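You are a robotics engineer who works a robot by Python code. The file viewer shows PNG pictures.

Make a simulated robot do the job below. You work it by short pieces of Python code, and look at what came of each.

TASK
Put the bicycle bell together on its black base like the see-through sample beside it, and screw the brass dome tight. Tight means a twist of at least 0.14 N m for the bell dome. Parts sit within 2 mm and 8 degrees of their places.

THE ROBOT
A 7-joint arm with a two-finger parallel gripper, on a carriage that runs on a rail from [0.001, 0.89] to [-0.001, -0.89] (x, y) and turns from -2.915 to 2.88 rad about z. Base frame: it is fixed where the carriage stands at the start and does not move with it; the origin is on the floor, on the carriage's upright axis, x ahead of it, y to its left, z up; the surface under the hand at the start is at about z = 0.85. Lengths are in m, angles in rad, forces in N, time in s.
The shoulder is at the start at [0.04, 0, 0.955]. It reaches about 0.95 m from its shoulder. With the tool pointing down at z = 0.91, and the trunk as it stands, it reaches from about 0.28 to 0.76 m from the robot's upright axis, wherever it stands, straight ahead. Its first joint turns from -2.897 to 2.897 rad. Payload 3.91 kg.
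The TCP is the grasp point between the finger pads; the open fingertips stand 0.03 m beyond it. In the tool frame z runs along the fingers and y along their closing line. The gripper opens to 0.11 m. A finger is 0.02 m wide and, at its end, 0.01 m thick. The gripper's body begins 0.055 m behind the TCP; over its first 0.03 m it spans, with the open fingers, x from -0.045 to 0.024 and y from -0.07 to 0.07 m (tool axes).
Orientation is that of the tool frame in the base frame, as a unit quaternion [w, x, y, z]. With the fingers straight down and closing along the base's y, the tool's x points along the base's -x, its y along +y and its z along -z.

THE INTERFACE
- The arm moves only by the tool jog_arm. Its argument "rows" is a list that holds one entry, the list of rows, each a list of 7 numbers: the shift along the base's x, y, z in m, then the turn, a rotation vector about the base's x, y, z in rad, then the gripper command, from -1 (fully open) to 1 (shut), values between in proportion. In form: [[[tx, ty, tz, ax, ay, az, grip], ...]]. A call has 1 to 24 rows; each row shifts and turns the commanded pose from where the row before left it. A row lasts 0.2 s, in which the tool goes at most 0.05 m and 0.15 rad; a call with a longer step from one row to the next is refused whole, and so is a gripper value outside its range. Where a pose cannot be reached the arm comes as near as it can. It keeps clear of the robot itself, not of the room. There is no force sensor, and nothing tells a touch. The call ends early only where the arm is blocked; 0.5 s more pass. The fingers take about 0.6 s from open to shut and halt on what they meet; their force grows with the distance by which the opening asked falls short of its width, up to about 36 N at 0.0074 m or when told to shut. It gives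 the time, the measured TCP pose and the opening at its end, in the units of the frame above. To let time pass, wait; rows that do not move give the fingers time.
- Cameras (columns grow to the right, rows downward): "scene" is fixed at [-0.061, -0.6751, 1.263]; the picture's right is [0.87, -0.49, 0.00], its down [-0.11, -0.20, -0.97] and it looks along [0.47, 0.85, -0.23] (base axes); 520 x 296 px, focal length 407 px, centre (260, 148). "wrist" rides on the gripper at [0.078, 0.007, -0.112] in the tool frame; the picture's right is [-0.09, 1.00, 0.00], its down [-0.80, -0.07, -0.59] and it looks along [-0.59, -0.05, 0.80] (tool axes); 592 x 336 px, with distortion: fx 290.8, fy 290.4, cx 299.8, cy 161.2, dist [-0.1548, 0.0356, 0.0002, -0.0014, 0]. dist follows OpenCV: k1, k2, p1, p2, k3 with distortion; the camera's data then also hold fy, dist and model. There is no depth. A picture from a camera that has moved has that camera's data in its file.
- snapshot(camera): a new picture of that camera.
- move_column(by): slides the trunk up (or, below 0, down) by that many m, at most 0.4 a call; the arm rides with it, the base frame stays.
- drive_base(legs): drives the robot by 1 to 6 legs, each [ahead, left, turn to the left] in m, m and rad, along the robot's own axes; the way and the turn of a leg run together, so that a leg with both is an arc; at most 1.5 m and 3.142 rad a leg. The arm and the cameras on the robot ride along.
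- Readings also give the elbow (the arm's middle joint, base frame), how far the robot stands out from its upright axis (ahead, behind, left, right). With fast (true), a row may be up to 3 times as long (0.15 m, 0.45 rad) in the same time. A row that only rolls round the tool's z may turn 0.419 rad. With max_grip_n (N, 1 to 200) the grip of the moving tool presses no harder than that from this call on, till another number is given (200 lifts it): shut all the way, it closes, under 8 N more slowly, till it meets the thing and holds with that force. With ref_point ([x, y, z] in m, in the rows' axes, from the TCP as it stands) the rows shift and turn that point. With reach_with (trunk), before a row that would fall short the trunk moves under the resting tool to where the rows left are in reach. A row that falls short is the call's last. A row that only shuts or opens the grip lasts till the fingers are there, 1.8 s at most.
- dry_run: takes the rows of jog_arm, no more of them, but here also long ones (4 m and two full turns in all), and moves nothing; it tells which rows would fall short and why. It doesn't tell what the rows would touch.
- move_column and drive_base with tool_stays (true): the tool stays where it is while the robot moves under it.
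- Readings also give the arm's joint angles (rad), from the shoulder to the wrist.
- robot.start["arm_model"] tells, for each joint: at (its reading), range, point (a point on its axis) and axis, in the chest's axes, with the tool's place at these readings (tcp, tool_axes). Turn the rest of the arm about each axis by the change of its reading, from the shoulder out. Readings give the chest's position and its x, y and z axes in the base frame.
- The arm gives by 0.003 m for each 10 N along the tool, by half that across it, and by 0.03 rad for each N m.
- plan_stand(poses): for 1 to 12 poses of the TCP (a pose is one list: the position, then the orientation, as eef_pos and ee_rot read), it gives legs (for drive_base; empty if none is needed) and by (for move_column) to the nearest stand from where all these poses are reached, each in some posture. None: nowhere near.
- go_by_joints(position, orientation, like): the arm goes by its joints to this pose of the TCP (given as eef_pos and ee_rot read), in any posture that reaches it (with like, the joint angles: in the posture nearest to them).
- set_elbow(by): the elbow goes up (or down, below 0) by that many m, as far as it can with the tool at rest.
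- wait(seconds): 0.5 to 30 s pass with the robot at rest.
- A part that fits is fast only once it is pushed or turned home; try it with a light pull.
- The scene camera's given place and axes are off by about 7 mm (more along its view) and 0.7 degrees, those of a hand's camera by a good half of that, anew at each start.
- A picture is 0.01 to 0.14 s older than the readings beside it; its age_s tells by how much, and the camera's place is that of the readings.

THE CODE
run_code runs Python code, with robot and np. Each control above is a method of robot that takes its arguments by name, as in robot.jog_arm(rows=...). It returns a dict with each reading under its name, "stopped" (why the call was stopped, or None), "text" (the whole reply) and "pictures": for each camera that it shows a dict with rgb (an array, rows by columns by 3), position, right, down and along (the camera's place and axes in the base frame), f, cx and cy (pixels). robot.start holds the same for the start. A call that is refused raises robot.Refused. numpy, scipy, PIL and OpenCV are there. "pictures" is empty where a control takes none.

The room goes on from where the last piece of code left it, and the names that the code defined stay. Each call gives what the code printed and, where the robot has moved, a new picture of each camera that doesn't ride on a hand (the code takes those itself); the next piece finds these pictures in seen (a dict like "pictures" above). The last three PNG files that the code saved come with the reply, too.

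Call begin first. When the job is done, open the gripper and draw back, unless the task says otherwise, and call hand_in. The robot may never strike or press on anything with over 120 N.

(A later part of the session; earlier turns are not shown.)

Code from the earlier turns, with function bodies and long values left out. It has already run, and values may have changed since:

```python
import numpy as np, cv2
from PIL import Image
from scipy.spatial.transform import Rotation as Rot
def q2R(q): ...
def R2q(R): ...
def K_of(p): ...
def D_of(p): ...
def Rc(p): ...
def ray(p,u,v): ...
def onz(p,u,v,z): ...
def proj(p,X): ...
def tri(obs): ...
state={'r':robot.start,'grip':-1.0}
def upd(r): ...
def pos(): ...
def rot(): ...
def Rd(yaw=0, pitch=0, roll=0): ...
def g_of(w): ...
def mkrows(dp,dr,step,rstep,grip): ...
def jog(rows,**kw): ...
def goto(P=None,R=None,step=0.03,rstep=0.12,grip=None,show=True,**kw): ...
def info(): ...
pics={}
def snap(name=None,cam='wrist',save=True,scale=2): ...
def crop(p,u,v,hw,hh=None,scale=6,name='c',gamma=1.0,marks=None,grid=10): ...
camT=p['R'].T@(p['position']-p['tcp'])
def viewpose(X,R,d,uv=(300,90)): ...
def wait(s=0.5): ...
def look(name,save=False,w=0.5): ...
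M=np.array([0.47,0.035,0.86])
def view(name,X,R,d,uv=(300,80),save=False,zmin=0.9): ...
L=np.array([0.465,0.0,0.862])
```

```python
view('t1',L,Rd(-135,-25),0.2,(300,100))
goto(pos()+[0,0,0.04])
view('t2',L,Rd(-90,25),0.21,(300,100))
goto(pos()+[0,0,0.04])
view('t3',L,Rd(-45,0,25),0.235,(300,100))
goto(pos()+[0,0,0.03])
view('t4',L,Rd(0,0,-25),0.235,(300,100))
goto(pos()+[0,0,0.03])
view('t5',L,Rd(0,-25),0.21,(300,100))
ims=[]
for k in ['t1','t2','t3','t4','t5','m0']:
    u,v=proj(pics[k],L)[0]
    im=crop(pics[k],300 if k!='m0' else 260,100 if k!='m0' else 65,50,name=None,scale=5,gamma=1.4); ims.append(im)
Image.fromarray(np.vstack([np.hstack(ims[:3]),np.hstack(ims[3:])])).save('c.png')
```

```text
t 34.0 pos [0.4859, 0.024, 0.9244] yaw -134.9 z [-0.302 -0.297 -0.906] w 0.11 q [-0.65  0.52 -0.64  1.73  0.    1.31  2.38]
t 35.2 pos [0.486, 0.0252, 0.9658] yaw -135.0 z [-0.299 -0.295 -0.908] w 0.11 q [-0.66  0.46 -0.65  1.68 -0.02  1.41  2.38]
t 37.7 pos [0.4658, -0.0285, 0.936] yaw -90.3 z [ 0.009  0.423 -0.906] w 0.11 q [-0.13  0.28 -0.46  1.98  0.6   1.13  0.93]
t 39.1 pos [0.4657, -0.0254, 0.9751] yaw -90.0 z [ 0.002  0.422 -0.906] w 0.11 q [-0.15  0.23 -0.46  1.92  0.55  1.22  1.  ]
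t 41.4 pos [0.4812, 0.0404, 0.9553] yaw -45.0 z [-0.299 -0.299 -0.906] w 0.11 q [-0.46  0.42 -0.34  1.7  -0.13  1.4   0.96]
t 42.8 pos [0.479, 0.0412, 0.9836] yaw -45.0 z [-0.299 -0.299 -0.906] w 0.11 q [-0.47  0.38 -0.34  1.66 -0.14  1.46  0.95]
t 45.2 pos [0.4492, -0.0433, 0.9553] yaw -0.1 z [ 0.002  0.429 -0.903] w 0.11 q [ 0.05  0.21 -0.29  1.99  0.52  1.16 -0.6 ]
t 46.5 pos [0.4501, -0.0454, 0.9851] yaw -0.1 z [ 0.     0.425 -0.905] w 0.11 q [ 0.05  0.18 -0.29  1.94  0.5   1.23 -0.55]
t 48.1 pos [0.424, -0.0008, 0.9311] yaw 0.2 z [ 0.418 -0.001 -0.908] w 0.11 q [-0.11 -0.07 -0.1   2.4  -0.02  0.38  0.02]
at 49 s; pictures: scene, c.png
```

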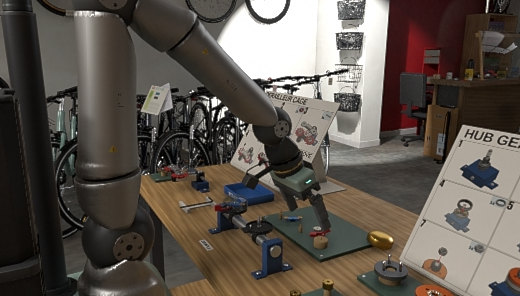

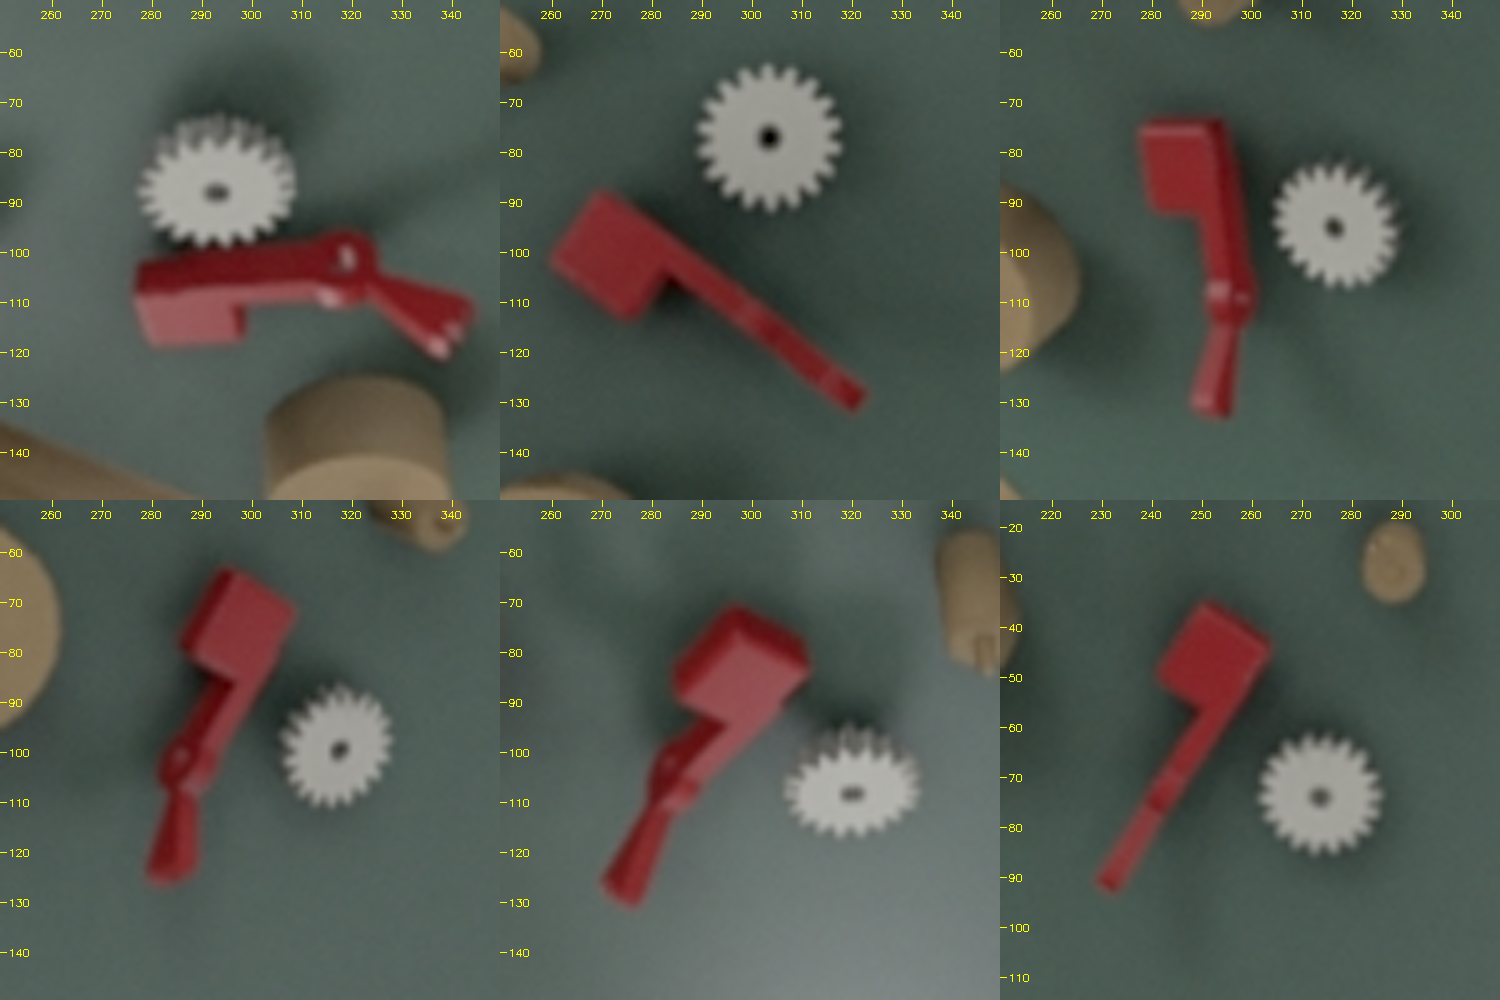

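```python
from scipy.optimize import least_squares
from scipy import ndimage as ndi
# nominal camera in tool
ks=[k for k in pics if k not in('a1','a2','a3')]
Ts=np.array([pics[k]['R'].T@(pics[k]['position']-pics[k]['tcp']) for k in ks]); print(Ts.mean(0),Ts.std(0))
Rs=Rot.from_matrix([pics[k]['R'].T@Rc(pics[k]) for k in ks]); camR=Rs.mean().as_matrix(); print(camR,(Rs*Rs.mean().inv()).as_rotvec().std(0))
camT=Ts.mean(0)
def darkspot(p,u,v,rs=5,sig=1.2):
    g=p['rgb'].astype(float).sum(2)
    dog=ndi.gaussian_filter(g,sig)-ndi.gaussian_filter(g,sig*2.2)
    u=int(round(u));v=int(round(v))
    if u<rs+2 or v<rs+2 or u>585-rs or v>200: return None
    w=dog[v-rs:v+rs+1,u-rs:u+rs+1]; j,i=np.unravel_index(w.argmin(),w.shape); y=v-rs+j;x=u-rs+i
    dx=0.5*(dog[y,x-1]-dog[y,x+1])/(dog[y,x-1]-2*dog[y,x]+dog[y,x+1]); dy=0.5*(dog[y-1,x]-dog[y+1,x])/(dog[y-1,x]-2*dog[y,x]+dog[y+1,x])
    return x+dx,y+dy,dog[y,x]
Pn={'gear':np.array([0.46996,0.01365,0.8648]),'rotor':np.array([0.45235,0.08984,0.8648])}
obs=[];tiles=[]
for k in ks:
    for n,X in Pn.items():
        u,v=proj(pics[k],X)[0]
        d=darkspot(pics[k],u,v,rs=4,sig=1.3 if n=='gear' else 1.8)
        if d is None: continue
        obs.append((k,n,d[0],d[1])); 
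        im=crop(pics[k],d[0],d[1],16,name=None,scale=5,gamma=1.4,marks=[d[:2]],grid=0)
        t=np.zeros((160,160,3),np.uint8); t[:im.shape[0],:im.shape[1]]=im[:160,:160]; cv2.putText(t,str(len(obs)-1)+k,(2,14),0,0.5,(255,255,0)); tiles.append(t)
def sheet(tiles,n,name):
    tiles=list(tiles)
    while len(tiles)%n: tiles.append(np.zeros_like(tiles[0]))
    Image.fromarray(np.vstack([np.hstack(tiles[i:i+n]) for i in range(0,len(tiles),n)])).save(name+'.png')
sheet(tiles,8,'c')
```

```text
[ 0.07822073  0.00713215 -0.11232119] [0.00093705 0.00086028 0.00075497]
[[-8.83283835e-02 -8.01131799e-01 -5.91934065e-01]
 [ 9.96091379e-01 -7.11884469e-02 -5.22892913e-02]
 [-2.48252674e-04 -5.94239047e-01  8.04288439e-01]] [0.00119304 0.00136715 0.00134362]
at 49 s; pictures: c.png
```

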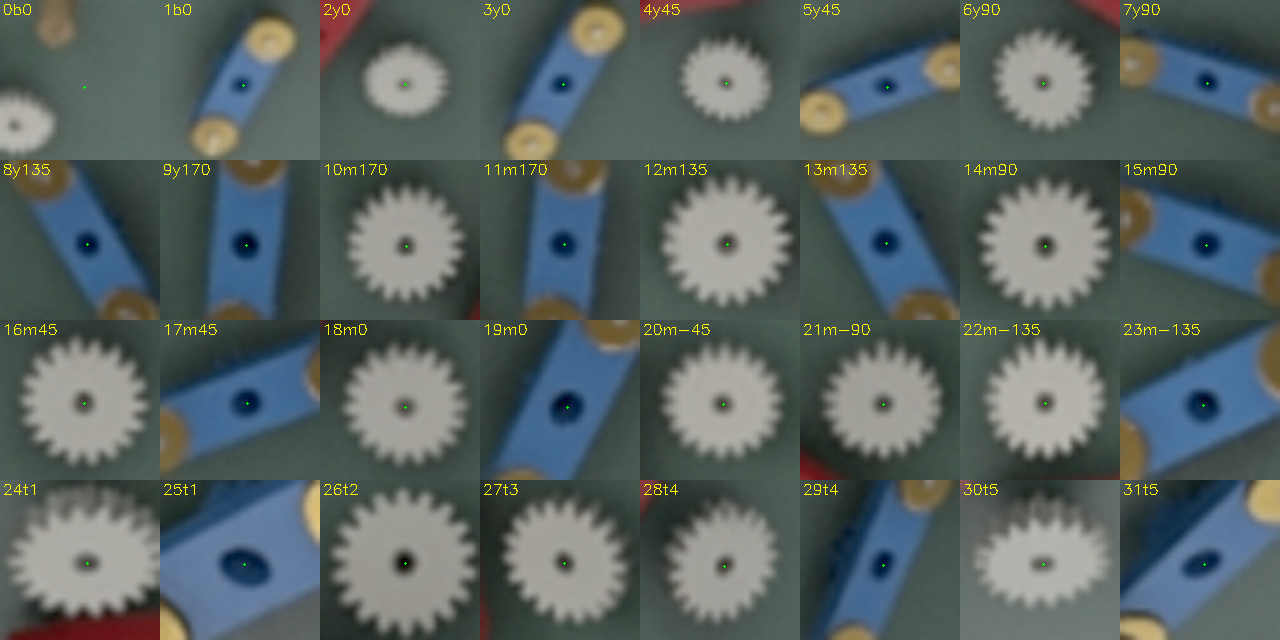

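```python
obs=[o for i,o in enumerate(obs) if i!=0]
def campose(p,x,mode):
    dR=Rot.from_rotvec(x[3:6]).as_matrix()
    Rt_c=Rc(p)@camR.T
    if mode=='cam': Rt=Rt_c; T=p['position']-Rt@camT
    elif mode=='tcp': Rt=p['R']; T=p['tcp']
    elif mode=='avg':
        Rt=Rot.from_matrix([Rt_c,p['R']]).mean().as_matrix(); T=(p['position']-Rt_c@camT+p['tcp'])/2
    return T+Rt@(camT+x[:3]), Rt@dR@camR
def cp(p,x,mode):
    o,R=campose(p,x,mode); q=dict(p); q['position']=o; q['right'],q['down'],q['along']=R.T; return q
for mode in ['cam','tcp','avg']:
    def res(x):
        out=[]
        for k,n,u,v in obs:
            X=x[6:9] if n=='gear' else x[9:12]
            out+=list(proj(cp(pics[k],x,mode),X)[0]-[u,v])
        return np.array(out)
    x0=np.r_[np.zeros(6),Pn['gear'],Pn['rotor']]
    s=least_squares(res,x0,x_scale=0.001)
    cov=np.linalg.inv(s.jac.T@s.jac)*np.mean(s.fun**2)
    print(mode,'rms',np.sqrt(np.mean(s.fun**2)),np.round(s.x,4),np.round(np.sqrt(np.diag(cov)),4))
for k in ks:
    q=pics[k]; Rt=Rc(q)@camR.T
    print(k,np.round((q['position']-Rt@camT-q['tcp'])*1000,1),np.round(Rot.from_matrix(Rt@q['R'].T).as_rotvec()*1000,1))
```

```text
cam rms 0.6856772248097373 [-0.001   0.0021  0.002   0.0061 -0.0015 -0.0047  0.4707  0.0141  0.8675
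  0.4528  0.0888  0.8673] [0.0006 0.0007 0.001  0.0028 0.0025 0.0026 0.0002 0.0002 0.0005 0.0002
 0.0003 0.0005]
tcp rms 0.5438648874115783 [ 6.000e-04  4.000e-04  3.000e-04 -1.100e-03 -3.900e-03 -2.300e-03
  4.709e-01  1.320e-02  8.665e-01  4.534e-01  8.880e-02  8.666e-01] [0.0005 0.0005 0.0008 0.0022 0.002  0.0021 0.0001 0.0001 0.0004 0.0002
 0.0002 0.0004]
avg rms 0.4075297166233309 [-2.000e-04  1.300e-03  1.200e-03  2.600e-03 -2.800e-03 -3.400e-03
  4.708e-01  1.360e-02  8.670e-01  4.531e-01  8.880e-02  8.670e-01] [0.0004 0.0004 0.0006 0.0017 0.0015 0.0016 0.0001 0.0001 0.0003 0.0001
 0.0002 0.0003]
b0 [-1.1  1.6 -0.4] [ 0.2 -1.6  0.4]
y0 [ 1.1  0.3 -0.6] [-1.5  0.   0.9]
y45 [0.4 0.3 1. ] [ 1.1 -2.6 -0.6]
y90 [ 0.9 -0.4  0.9] [-0.7 -1.2 -3.5]
y135 [-0.9 -0.4  0.4] [-0.6  0.   2.3]
y170 [-0.9 -0.6  1.1] [1.2 0.2 1.4]
m170 [-1.4  0.2 -0.5] [-0.2 -1.8 -1. ]
m135 [-0.5  1.1 -0.7] [-1.2  0.6  0.4]
m90 [ 0.1 -0.3 -0.3] [-2.1 -2.5 -0.7]
m45 [0.3 0.7 0.4] [ 2.4 -1.4 -1.4]
m0 [-1.   1.4 -2.2] [ 1.3  1.8 -1.2]
m-45 [-0.  -0.8  0.3] [ 0.5 -1.3  0.7]
m-90 [-0.6 -0.2  0.9] [-0.5 -1.9  1.3]
m-135 [ 0.2  1.7 -1. ] [ 0.5 -1.7  1.7]
t1 [-1.   1.6  0.6] [2.1 0.7 0.1]
t2 [-0.7  2.2  1.1] [-0.5  0.4 -0.8]
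t3 [ 0.1  0.1 -0.1] [0.6 0.1 0.5]
t4 [-0.4 -0.3  0.2] [1.1 0.5 0.1]
t5 [ 0.5  1.  -0.2] [ 0.3 -1.6 -1.1]
at 49 s; pictures: none, as the robot has not moved
```

```python
xc=s.x[:6].copy()
def C(k): 
    return cp(pics[k] if isinstance(k,str) else k,xc,'avg')
print('lever pin',tri([(C('a3'),189.5,65),(C('y90'),424.5,34.5)]))
print('gear pin',tri([(C('a3'),208.5,89),(C('y90'),396,49.5)]))
print('post top',tri([(C('a3'),185,93),(C('y90'),411,36)]))
print('sample gear',tri([(C('a3'),344,77.5),(C('m-90'),21.5,31.5)]))
goto([0.42,0.0,1.02],Rd(0))
print(viewpose([0.30,0.10,0.935],Rd(0),0.13,(300,70)))
```

```text
lever pin (array([ 0.28328232, -0.01684874,  0.92731573]), [array([-0.1, -0.1]), array([-0.1,  0.1])])
gear pin (array([ 0.30467769, -0.00642733,  0.9279129 ]), [array([-0.2, -0.1]), array([-0.2,  0.2])])
post top (array([ 0.29968735, -0.0199819 ,  0.94378346]), [array([-0.4, -0.2]), array([-0.4,  0.3])])
sample gear (array([0.30454903, 0.10356564, 0.92885357]), [array([-0.,  0.]), array([-0., -0.])])
t 49.9 pos [0.4182, -0.0015, 1.0202] yaw -0.1 z [ 0.     0.002 -1.   ] w 0.11 q [-0.1  -0.01 -0.11  2.    0.    1.16  0.  ]
[0.33655358 0.09642715 0.94576894]
at 50 s; pictures: scene
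```

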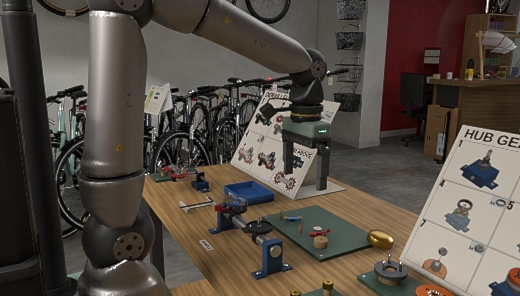

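```python
S=np.array([0.2997,0.090,0.93]); B=np.array([0.2997,-0.020,0.93])
goto([0.34,0.09,1.0],Rd(0))
view('s0',S,Rd(0),0.145,(300,60))
goto(pos()+[0,0,0.025])
goto([0.34,-0.02,0.99],Rd(0))
view('B0',B,Rd(0),0.145,(300,60))
crop(pics['s0'],300,65,75,65,name='c1',scale=7,gamma=1.6)
crop(pics['B0'],300,65,75,65,name='c2',scale=7,gamma=2.0)
```

```text
t 51.3 pos [0.3407, 0.0916, 0.9944] yaw -0.1 z [ 0.006 -0.    -1.   ] w 0.11 q [-0.23 -0.16  0.06  2.22  0.01  1.08  0.29]
t 52.2 pos [0.3364, 0.0878, 0.9601] yaw -0.1 z [-0.002 -0.008 -1.   ] w 0.11 q [-0.22 -0.13  0.06  2.3   0.    0.97  0.29]
t 53.2 pos [0.335, 0.0861, 0.9847] yaw -0.1 z [-0.002 -0.008 -1.   ] w 0.11 q [-0.22 -0.16  0.06  2.25  0.    1.05  0.28]
t 54.5 pos [0.3425, -0.0193, 0.9925] yaw -0.1 z [-0.002  0.004 -1.   ] w 0.11 q [-0.09 -0.18 -0.14  2.24 -0.02  1.08 -0.04]
t 55.4 pos [0.3353, -0.0245, 0.956] yaw 0.3 z [ 0.  0. -1.] w 0.11 q [-0.09 -0.16 -0.15  2.34 -0.03  0.96 -0.05]
at 56 s; pictures: scene, c1.png, c2.png
```

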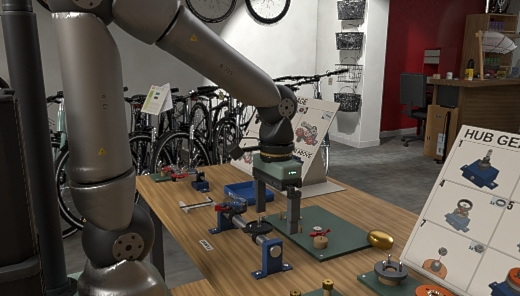

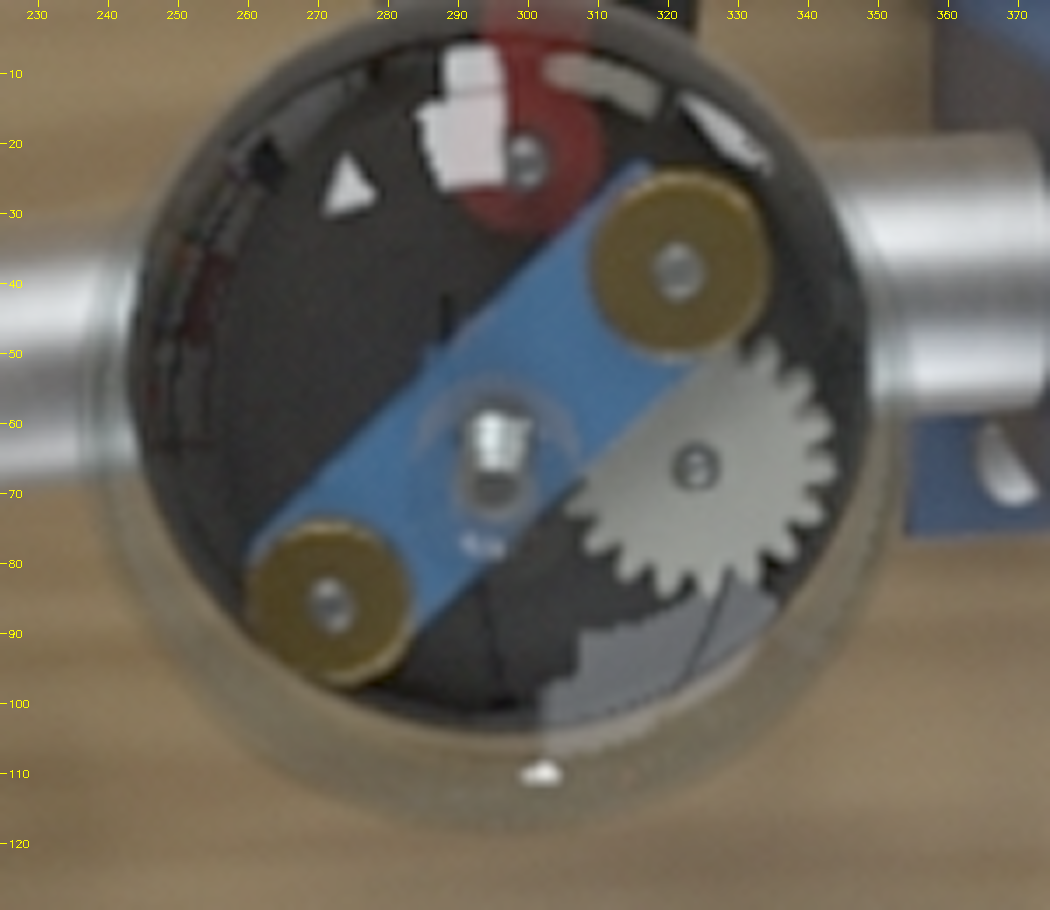

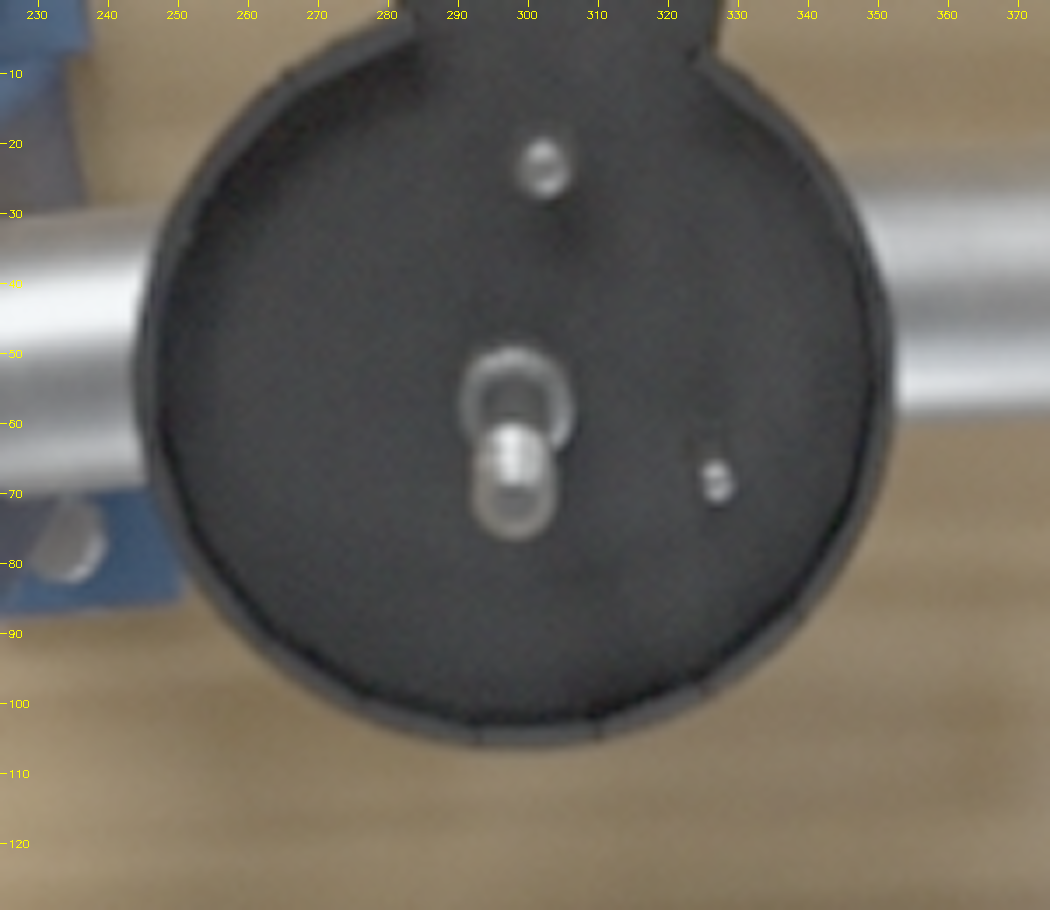

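```python
def drytest(P,R):
    d=robot.dry_run(rows=[[[*map(float,np.array(P)-pos()),*map(float,Rot.from_matrix(R@rot().T).as_rotvec()),-1]]]); return d['text']
goto([0.34,0.0,1.01],Rd(0))
for R in [Rd(90,-30),Rd(170,-10),Rd(135,-25),Rd(-90,-30),Rd(45,-30)]:
    P=viewpose(S,R,0.19,(300,110)); print(np.round(P,3),np.round(P+R@camT,3),np.round(P+0.03*R[:,2],3),drytest(P,R))
```

```text
t 56.7 pos [0.3398, 0.0009, 1.0116] yaw -0.2 z [ 0.004 -0.002 -1.   ] w 0.11 q [-0.17 -0.22 -0.14  2.22 -0.04  1.13  0.04]
[0.3   0.056 0.977] [ 0.292 -0.068  1.035] [0.3   0.071 0.951] every row is in reach
[0.315 0.087 0.986] [0.409 0.063 1.083] [0.31  0.088 0.956] every row is in reach
[0.321 0.069 0.98 ] [ 0.399 -0.02   1.049] [0.312 0.078 0.953] every row is in reach
[0.3   0.124 0.977] [0.307 0.248 1.035] [0.3   0.109 0.951] every row is in reach
[0.275 0.066 0.977] [ 0.183 -0.017  1.035] [0.286 0.077 0.951] would fall short: row 1 (row 1: joint 4 at its end (1 is at the shoulder); short by 0.022 m and 0.209 rad; the last pose is in reach with the trunk moved by -0.05 m; with reach_with the robot looks for a place from which the rows are in reach)
at 57 s; pictures: scene
```

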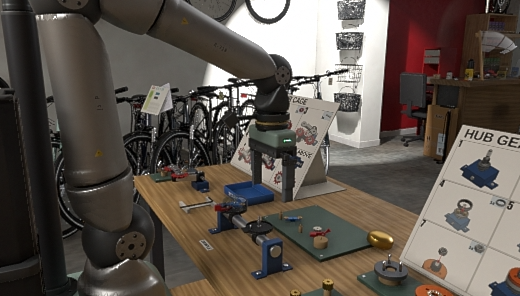

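```python
wait(0.5)
def est(p=None):
    if p is None: p=snap()
    o,R=campose(p,np.zeros(6),'avg'); Rt=R@camR.T
    return o-Rt@camT,Rt
cmd={}; cmd['P'],cmd['R']=est()
def jog(rows,**kw):
    r=None
    for i in range(0,len(rows),24):
        part=rows[i:i+24]
        r=upd(robot.jog_arm(rows=[part],**kw))
        for w in part:
            cmd['P']=cmd['P']+np.array(w[:3]); cmd['R']=Rot.from_rotvec(w[3:6]).as_matrix()@cmd['R']
        state['grip']=part[-1][6]
        if r['stopped']:
            print('STOPPED',r['stopped']); wait(0.5); cmd['P'],cmd['R']=est(); raise RuntimeError('stopped')
    return r
def goto(P=None,R=None,step=0.03,rstep=0.12,grip=None,show=False,**kw):
    if grip is None: grip=state['grip']
    dp=np.zeros(3) if P is None else np.array(P,float)-cmd['P']
    dr=np.zeros(3) if R is None else Rot.from_matrix(R@cmd['R'].T).as_rotvec()
    r=jog(mkrows(dp,dr,step,rstep,grip),**kw)
    if show: info()
    return r
def rel(dx=0,dy=0,dz=0,**kw): return goto(cmd['P']+[dx,dy,dz],**kw)
def look(name,save=False,w=0.5,quiet=False):
    wait(w); p=snap(name,save=save); p['cP']=cmd['P'].copy(); p['cR']=cmd['R'].copy(); p['q']=np.array(state['r']['joint angles']); p['w']=state['r']['width']; p['chest']=np.array(state['r']['chest position'])
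    P,R=est(p)
    if not quiet: print(name,'t',state['r']['time'],'P',np.round(P,4),'meas-cmd mm',np.round((P-cmd['P'])*1000,1),'mrad',np.round(Rot.from_matrix(R@cmd['R'].T).as_rotvec()*1000,1),'w',p['w'],'q',np.round(p['q'],2))
    return p
def drytest(P,R):
    d=robot.dry_run(rows=[[[*map(float,np.array(P)-cmd['P']),*map(float,Rot.from_matrix(R@cmd['R'].T).as_rotvec()),state['grip']]]]); return d['text']
def view2(name,X,R,d,uv=(300,80),zsafe=1.02):
    P=viewpose(X,R,d,uv)
    goto([cmd['P'][0],cmd['P'][1],max(zsafe,cmd['P'][2])])
    goto([P[0],P[1],max(zsafe,P[2])],R)
    goto(P); return look(name)
view2('s90',S,Rd(90,-30),0.19,(300,110))
view2('s135',S,Rd(135,-25),0.19,(300,110))
view2('s170',S,Rd(170,-10),0.19,(300,110))
for i,k in enumerate(['s90','s135','s170']): crop(pics[k],300,105,75,60,name='c%d'%i,scale=7,gamma=1.7)
```

```text
s90 t 62.4 P [0.2994 0.0588 0.9764] meas-cmd mm [-0.2  2.9 -0.7] mrad [ 1.3 -0.7 -0. ] w 0.11 q [-0.67 -0.32 -0.71  2.43  0.38  1.   -1.8 ]
s135 t 66.6 P [0.3208 0.068  0.9785] meas-cmd mm [ 0.1 -0.8 -1.4] mrad [-1.2 -3.   3.4] w 0.11 q [-0.82 -0.05 -0.77  2.2   0.29  1.29 -2.44]
s170 t 70.3 P [0.3161 0.0877 0.9836] meas-cmd mm [ 0.7  0.7 -2.3] mrad [ 0.4 -1.7  0.3] w 0.11 q [-0.96 -0.15 -0.64  2.22 -0.01  1.19 -2.63]
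at 70 s; pictures: scene, c0.png, c1.png, c2.png
```

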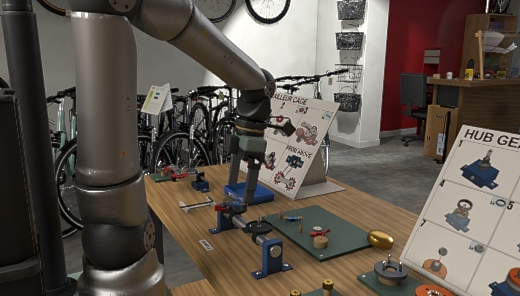

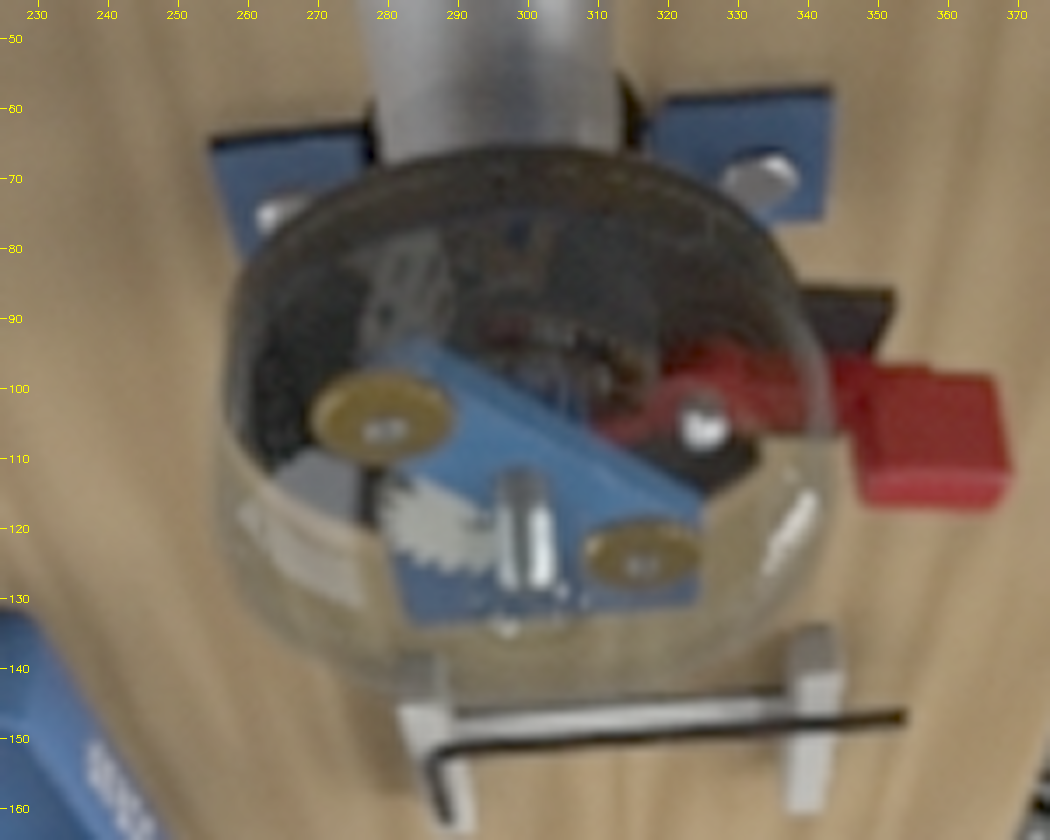

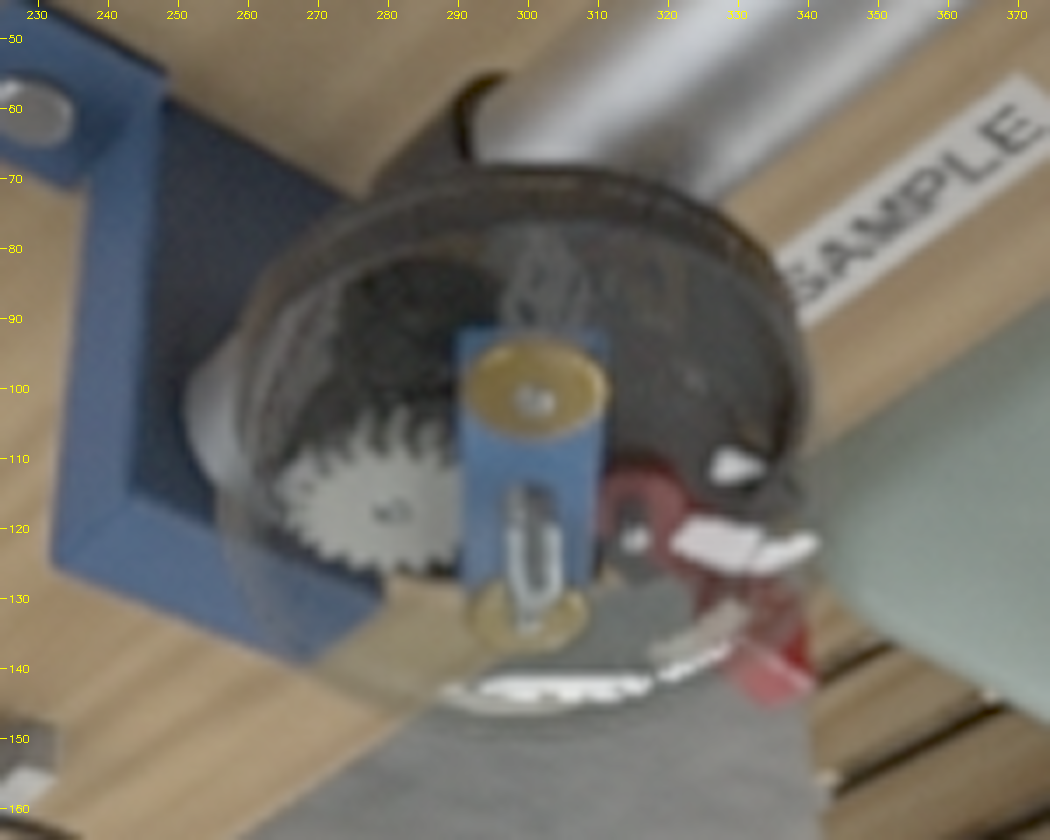

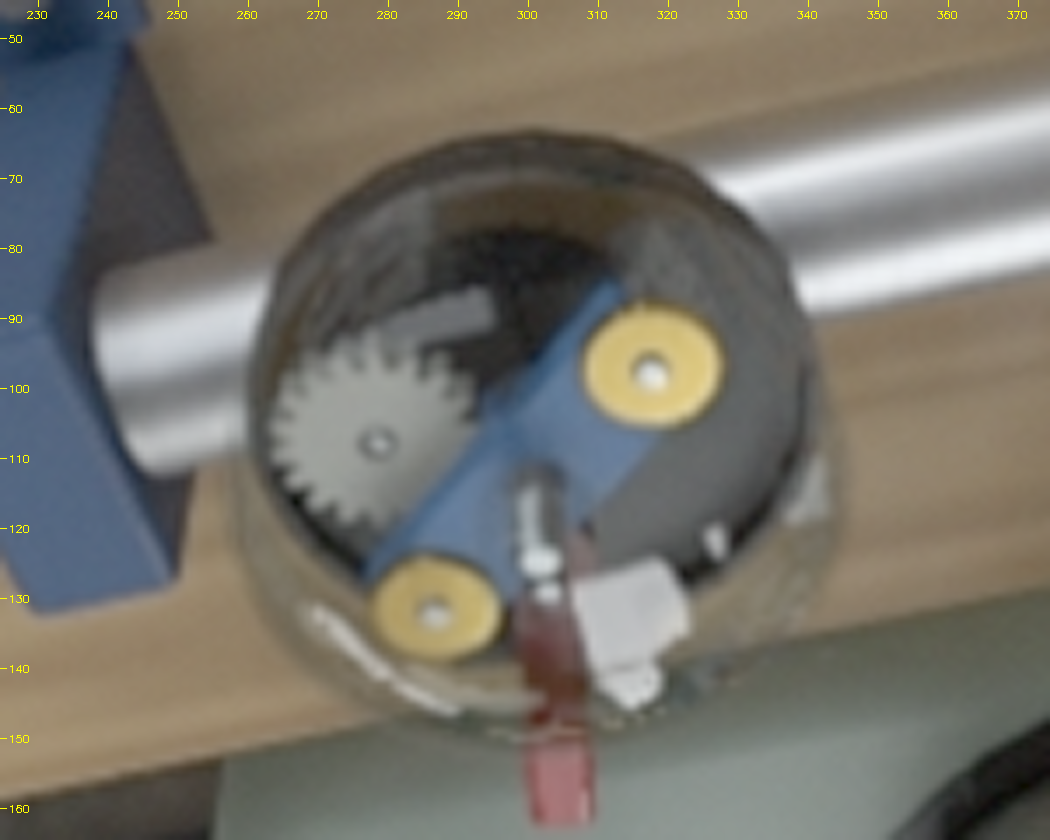

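```python
view2('B170',B,Rd(170,-10),0.17,(300,90))
view2('B135',B,Rd(135,-30),0.18,(300,100))
view2('B90',B,Rd(90,-30),0.18,(300,100))
for i,k in enumerate(['B170','B135','B90']): crop(pics[k],300,90,75,60,name='c%d'%i,scale=7,gamma=2.0)
```

```text
B170 t 73.5 P [ 0.2935 -0.0193  0.9764] meas-cmd mm [-1.2 -1.8  0.1] mrad [ 0.1 -0.  -0.5] w 0.11 q [-0.87 -0.3  -0.81  2.32 -0.18  1.21 -2.79]
B135 t 77.5 P [ 0.3145 -0.0351  0.9775] meas-cmd mm [-1.5  0.2  0.9] mrad [-0.2 -2.3  2.9] w 0.11 q [-0.72  0.06 -1.04  2.16  0.27  1.44 -2.8 ]
B90 t 81.4 P [ 0.3012 -0.042   0.9777] meas-cmd mm [0.7 0.4 1.2] mrad [-3.9  3.5 -1.1] w 0.11 q [-0.59 -0.26 -0.96  2.34  0.3   1.16 -2.05]
at 81 s; pictures: scene, c0.png, c1.png, c2.png
```

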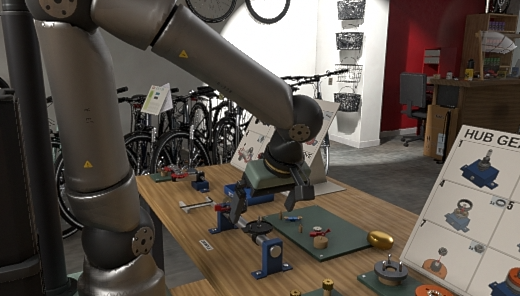

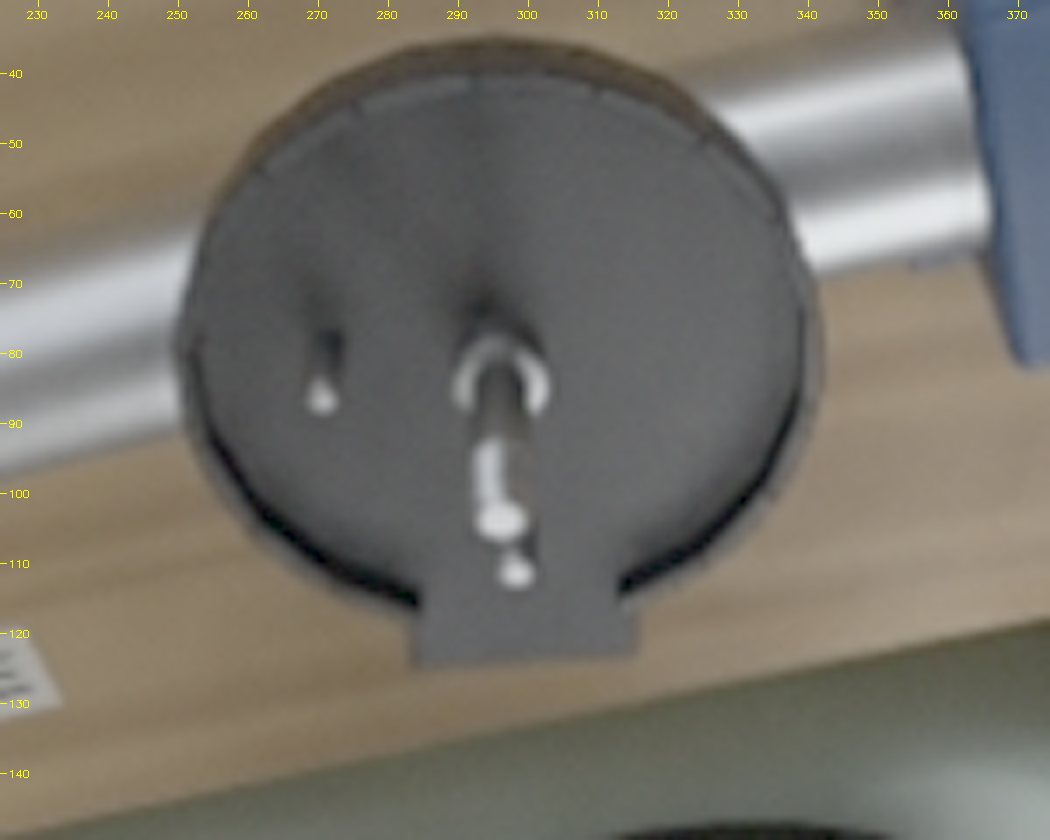

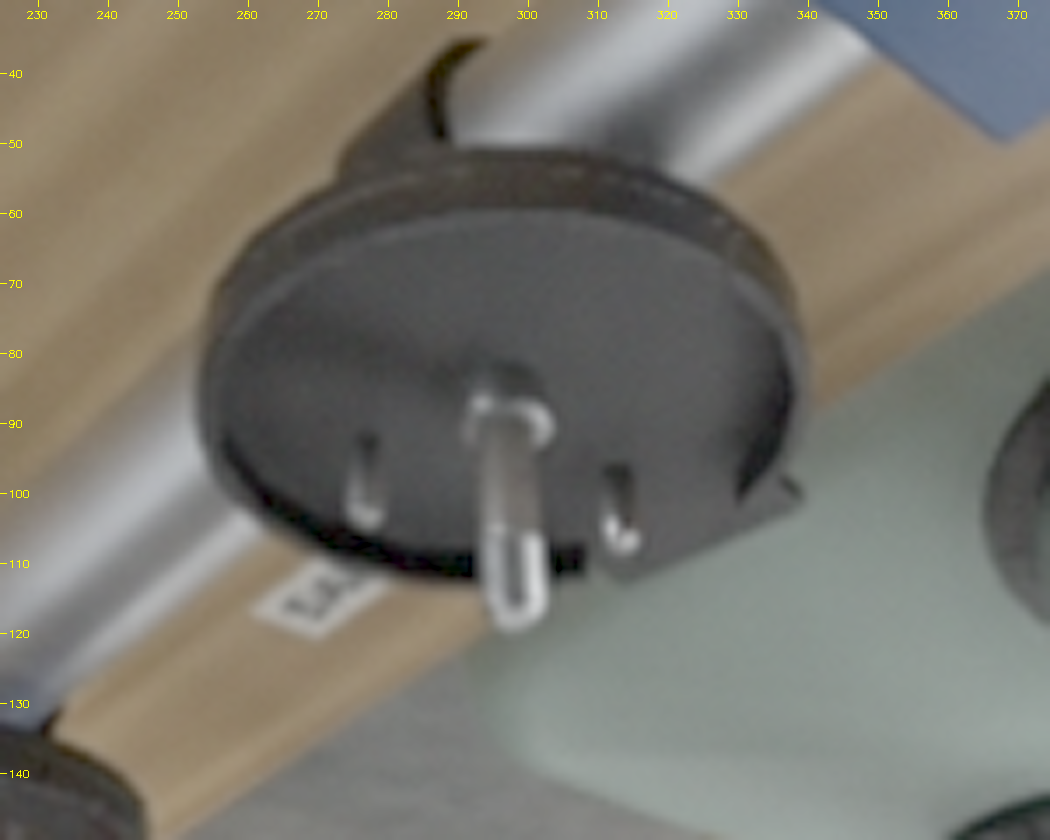

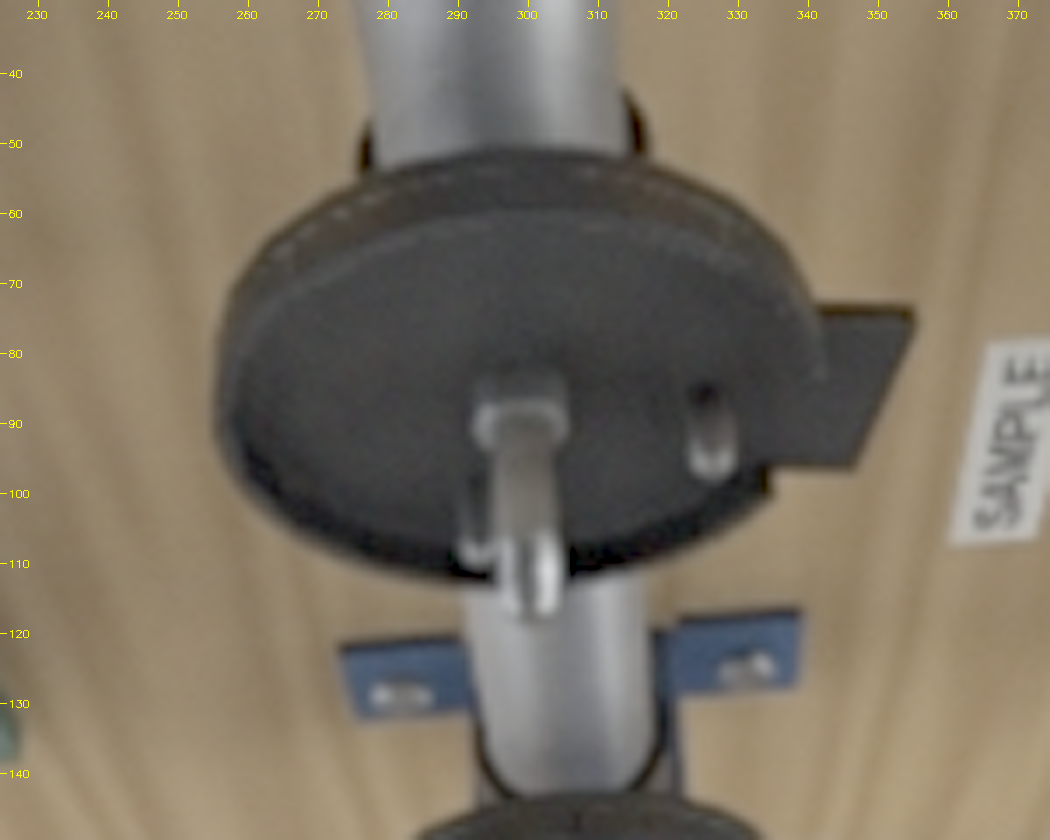

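```python
goto(cmd['P']+[0,0,0.045]); goto([0.33,-0.02,1.03],Rd(0))
view2('B-45',B,Rd(-45,0),0.17,(300,80))
view2('B-90',B,Rd(-90,-20),0.185,(300,100))
view2('s-90',S,Rd(-90,-20),0.19,(300,100))
for i,k in enumerate(['B-45','B-90','s-90']): crop(pics[k],295,85,75,60,name='c%d'%i,scale=7,gamma=2.0)
```

```text
B-45 t 88.8 P [ 0.3107 -0.0334  0.9753] meas-cmd mm [-0.6  1.1 -1.5] mrad [-1.8  2.5 -1.2] w 0.11 q [ 0.04 -0.24 -0.07  2.35 -0.02  1.03  0.69]
B-90 t 92.8 P [ 0.2988 -0.0035  0.9818] meas-cmd mm [-0.4 -0.9 -1.5] mrad [-3.9 -0.8 -2.7] w 0.11 q [ 0.21 -0.27  0.39  2.38 -0.27  1.09  1.88]
s-90 t 96.4 P [0.3017 0.1121 0.9892] meas-cmd mm [2.4 1.2 2.3] mrad [-4.4 -2.1 -2.3] w 0.11 q [ 0.12 -0.16  0.66  2.24 -0.22  1.22  2.2 ]
at 96 s; pictures: scene, c0.png, c1.png, c2.png
```

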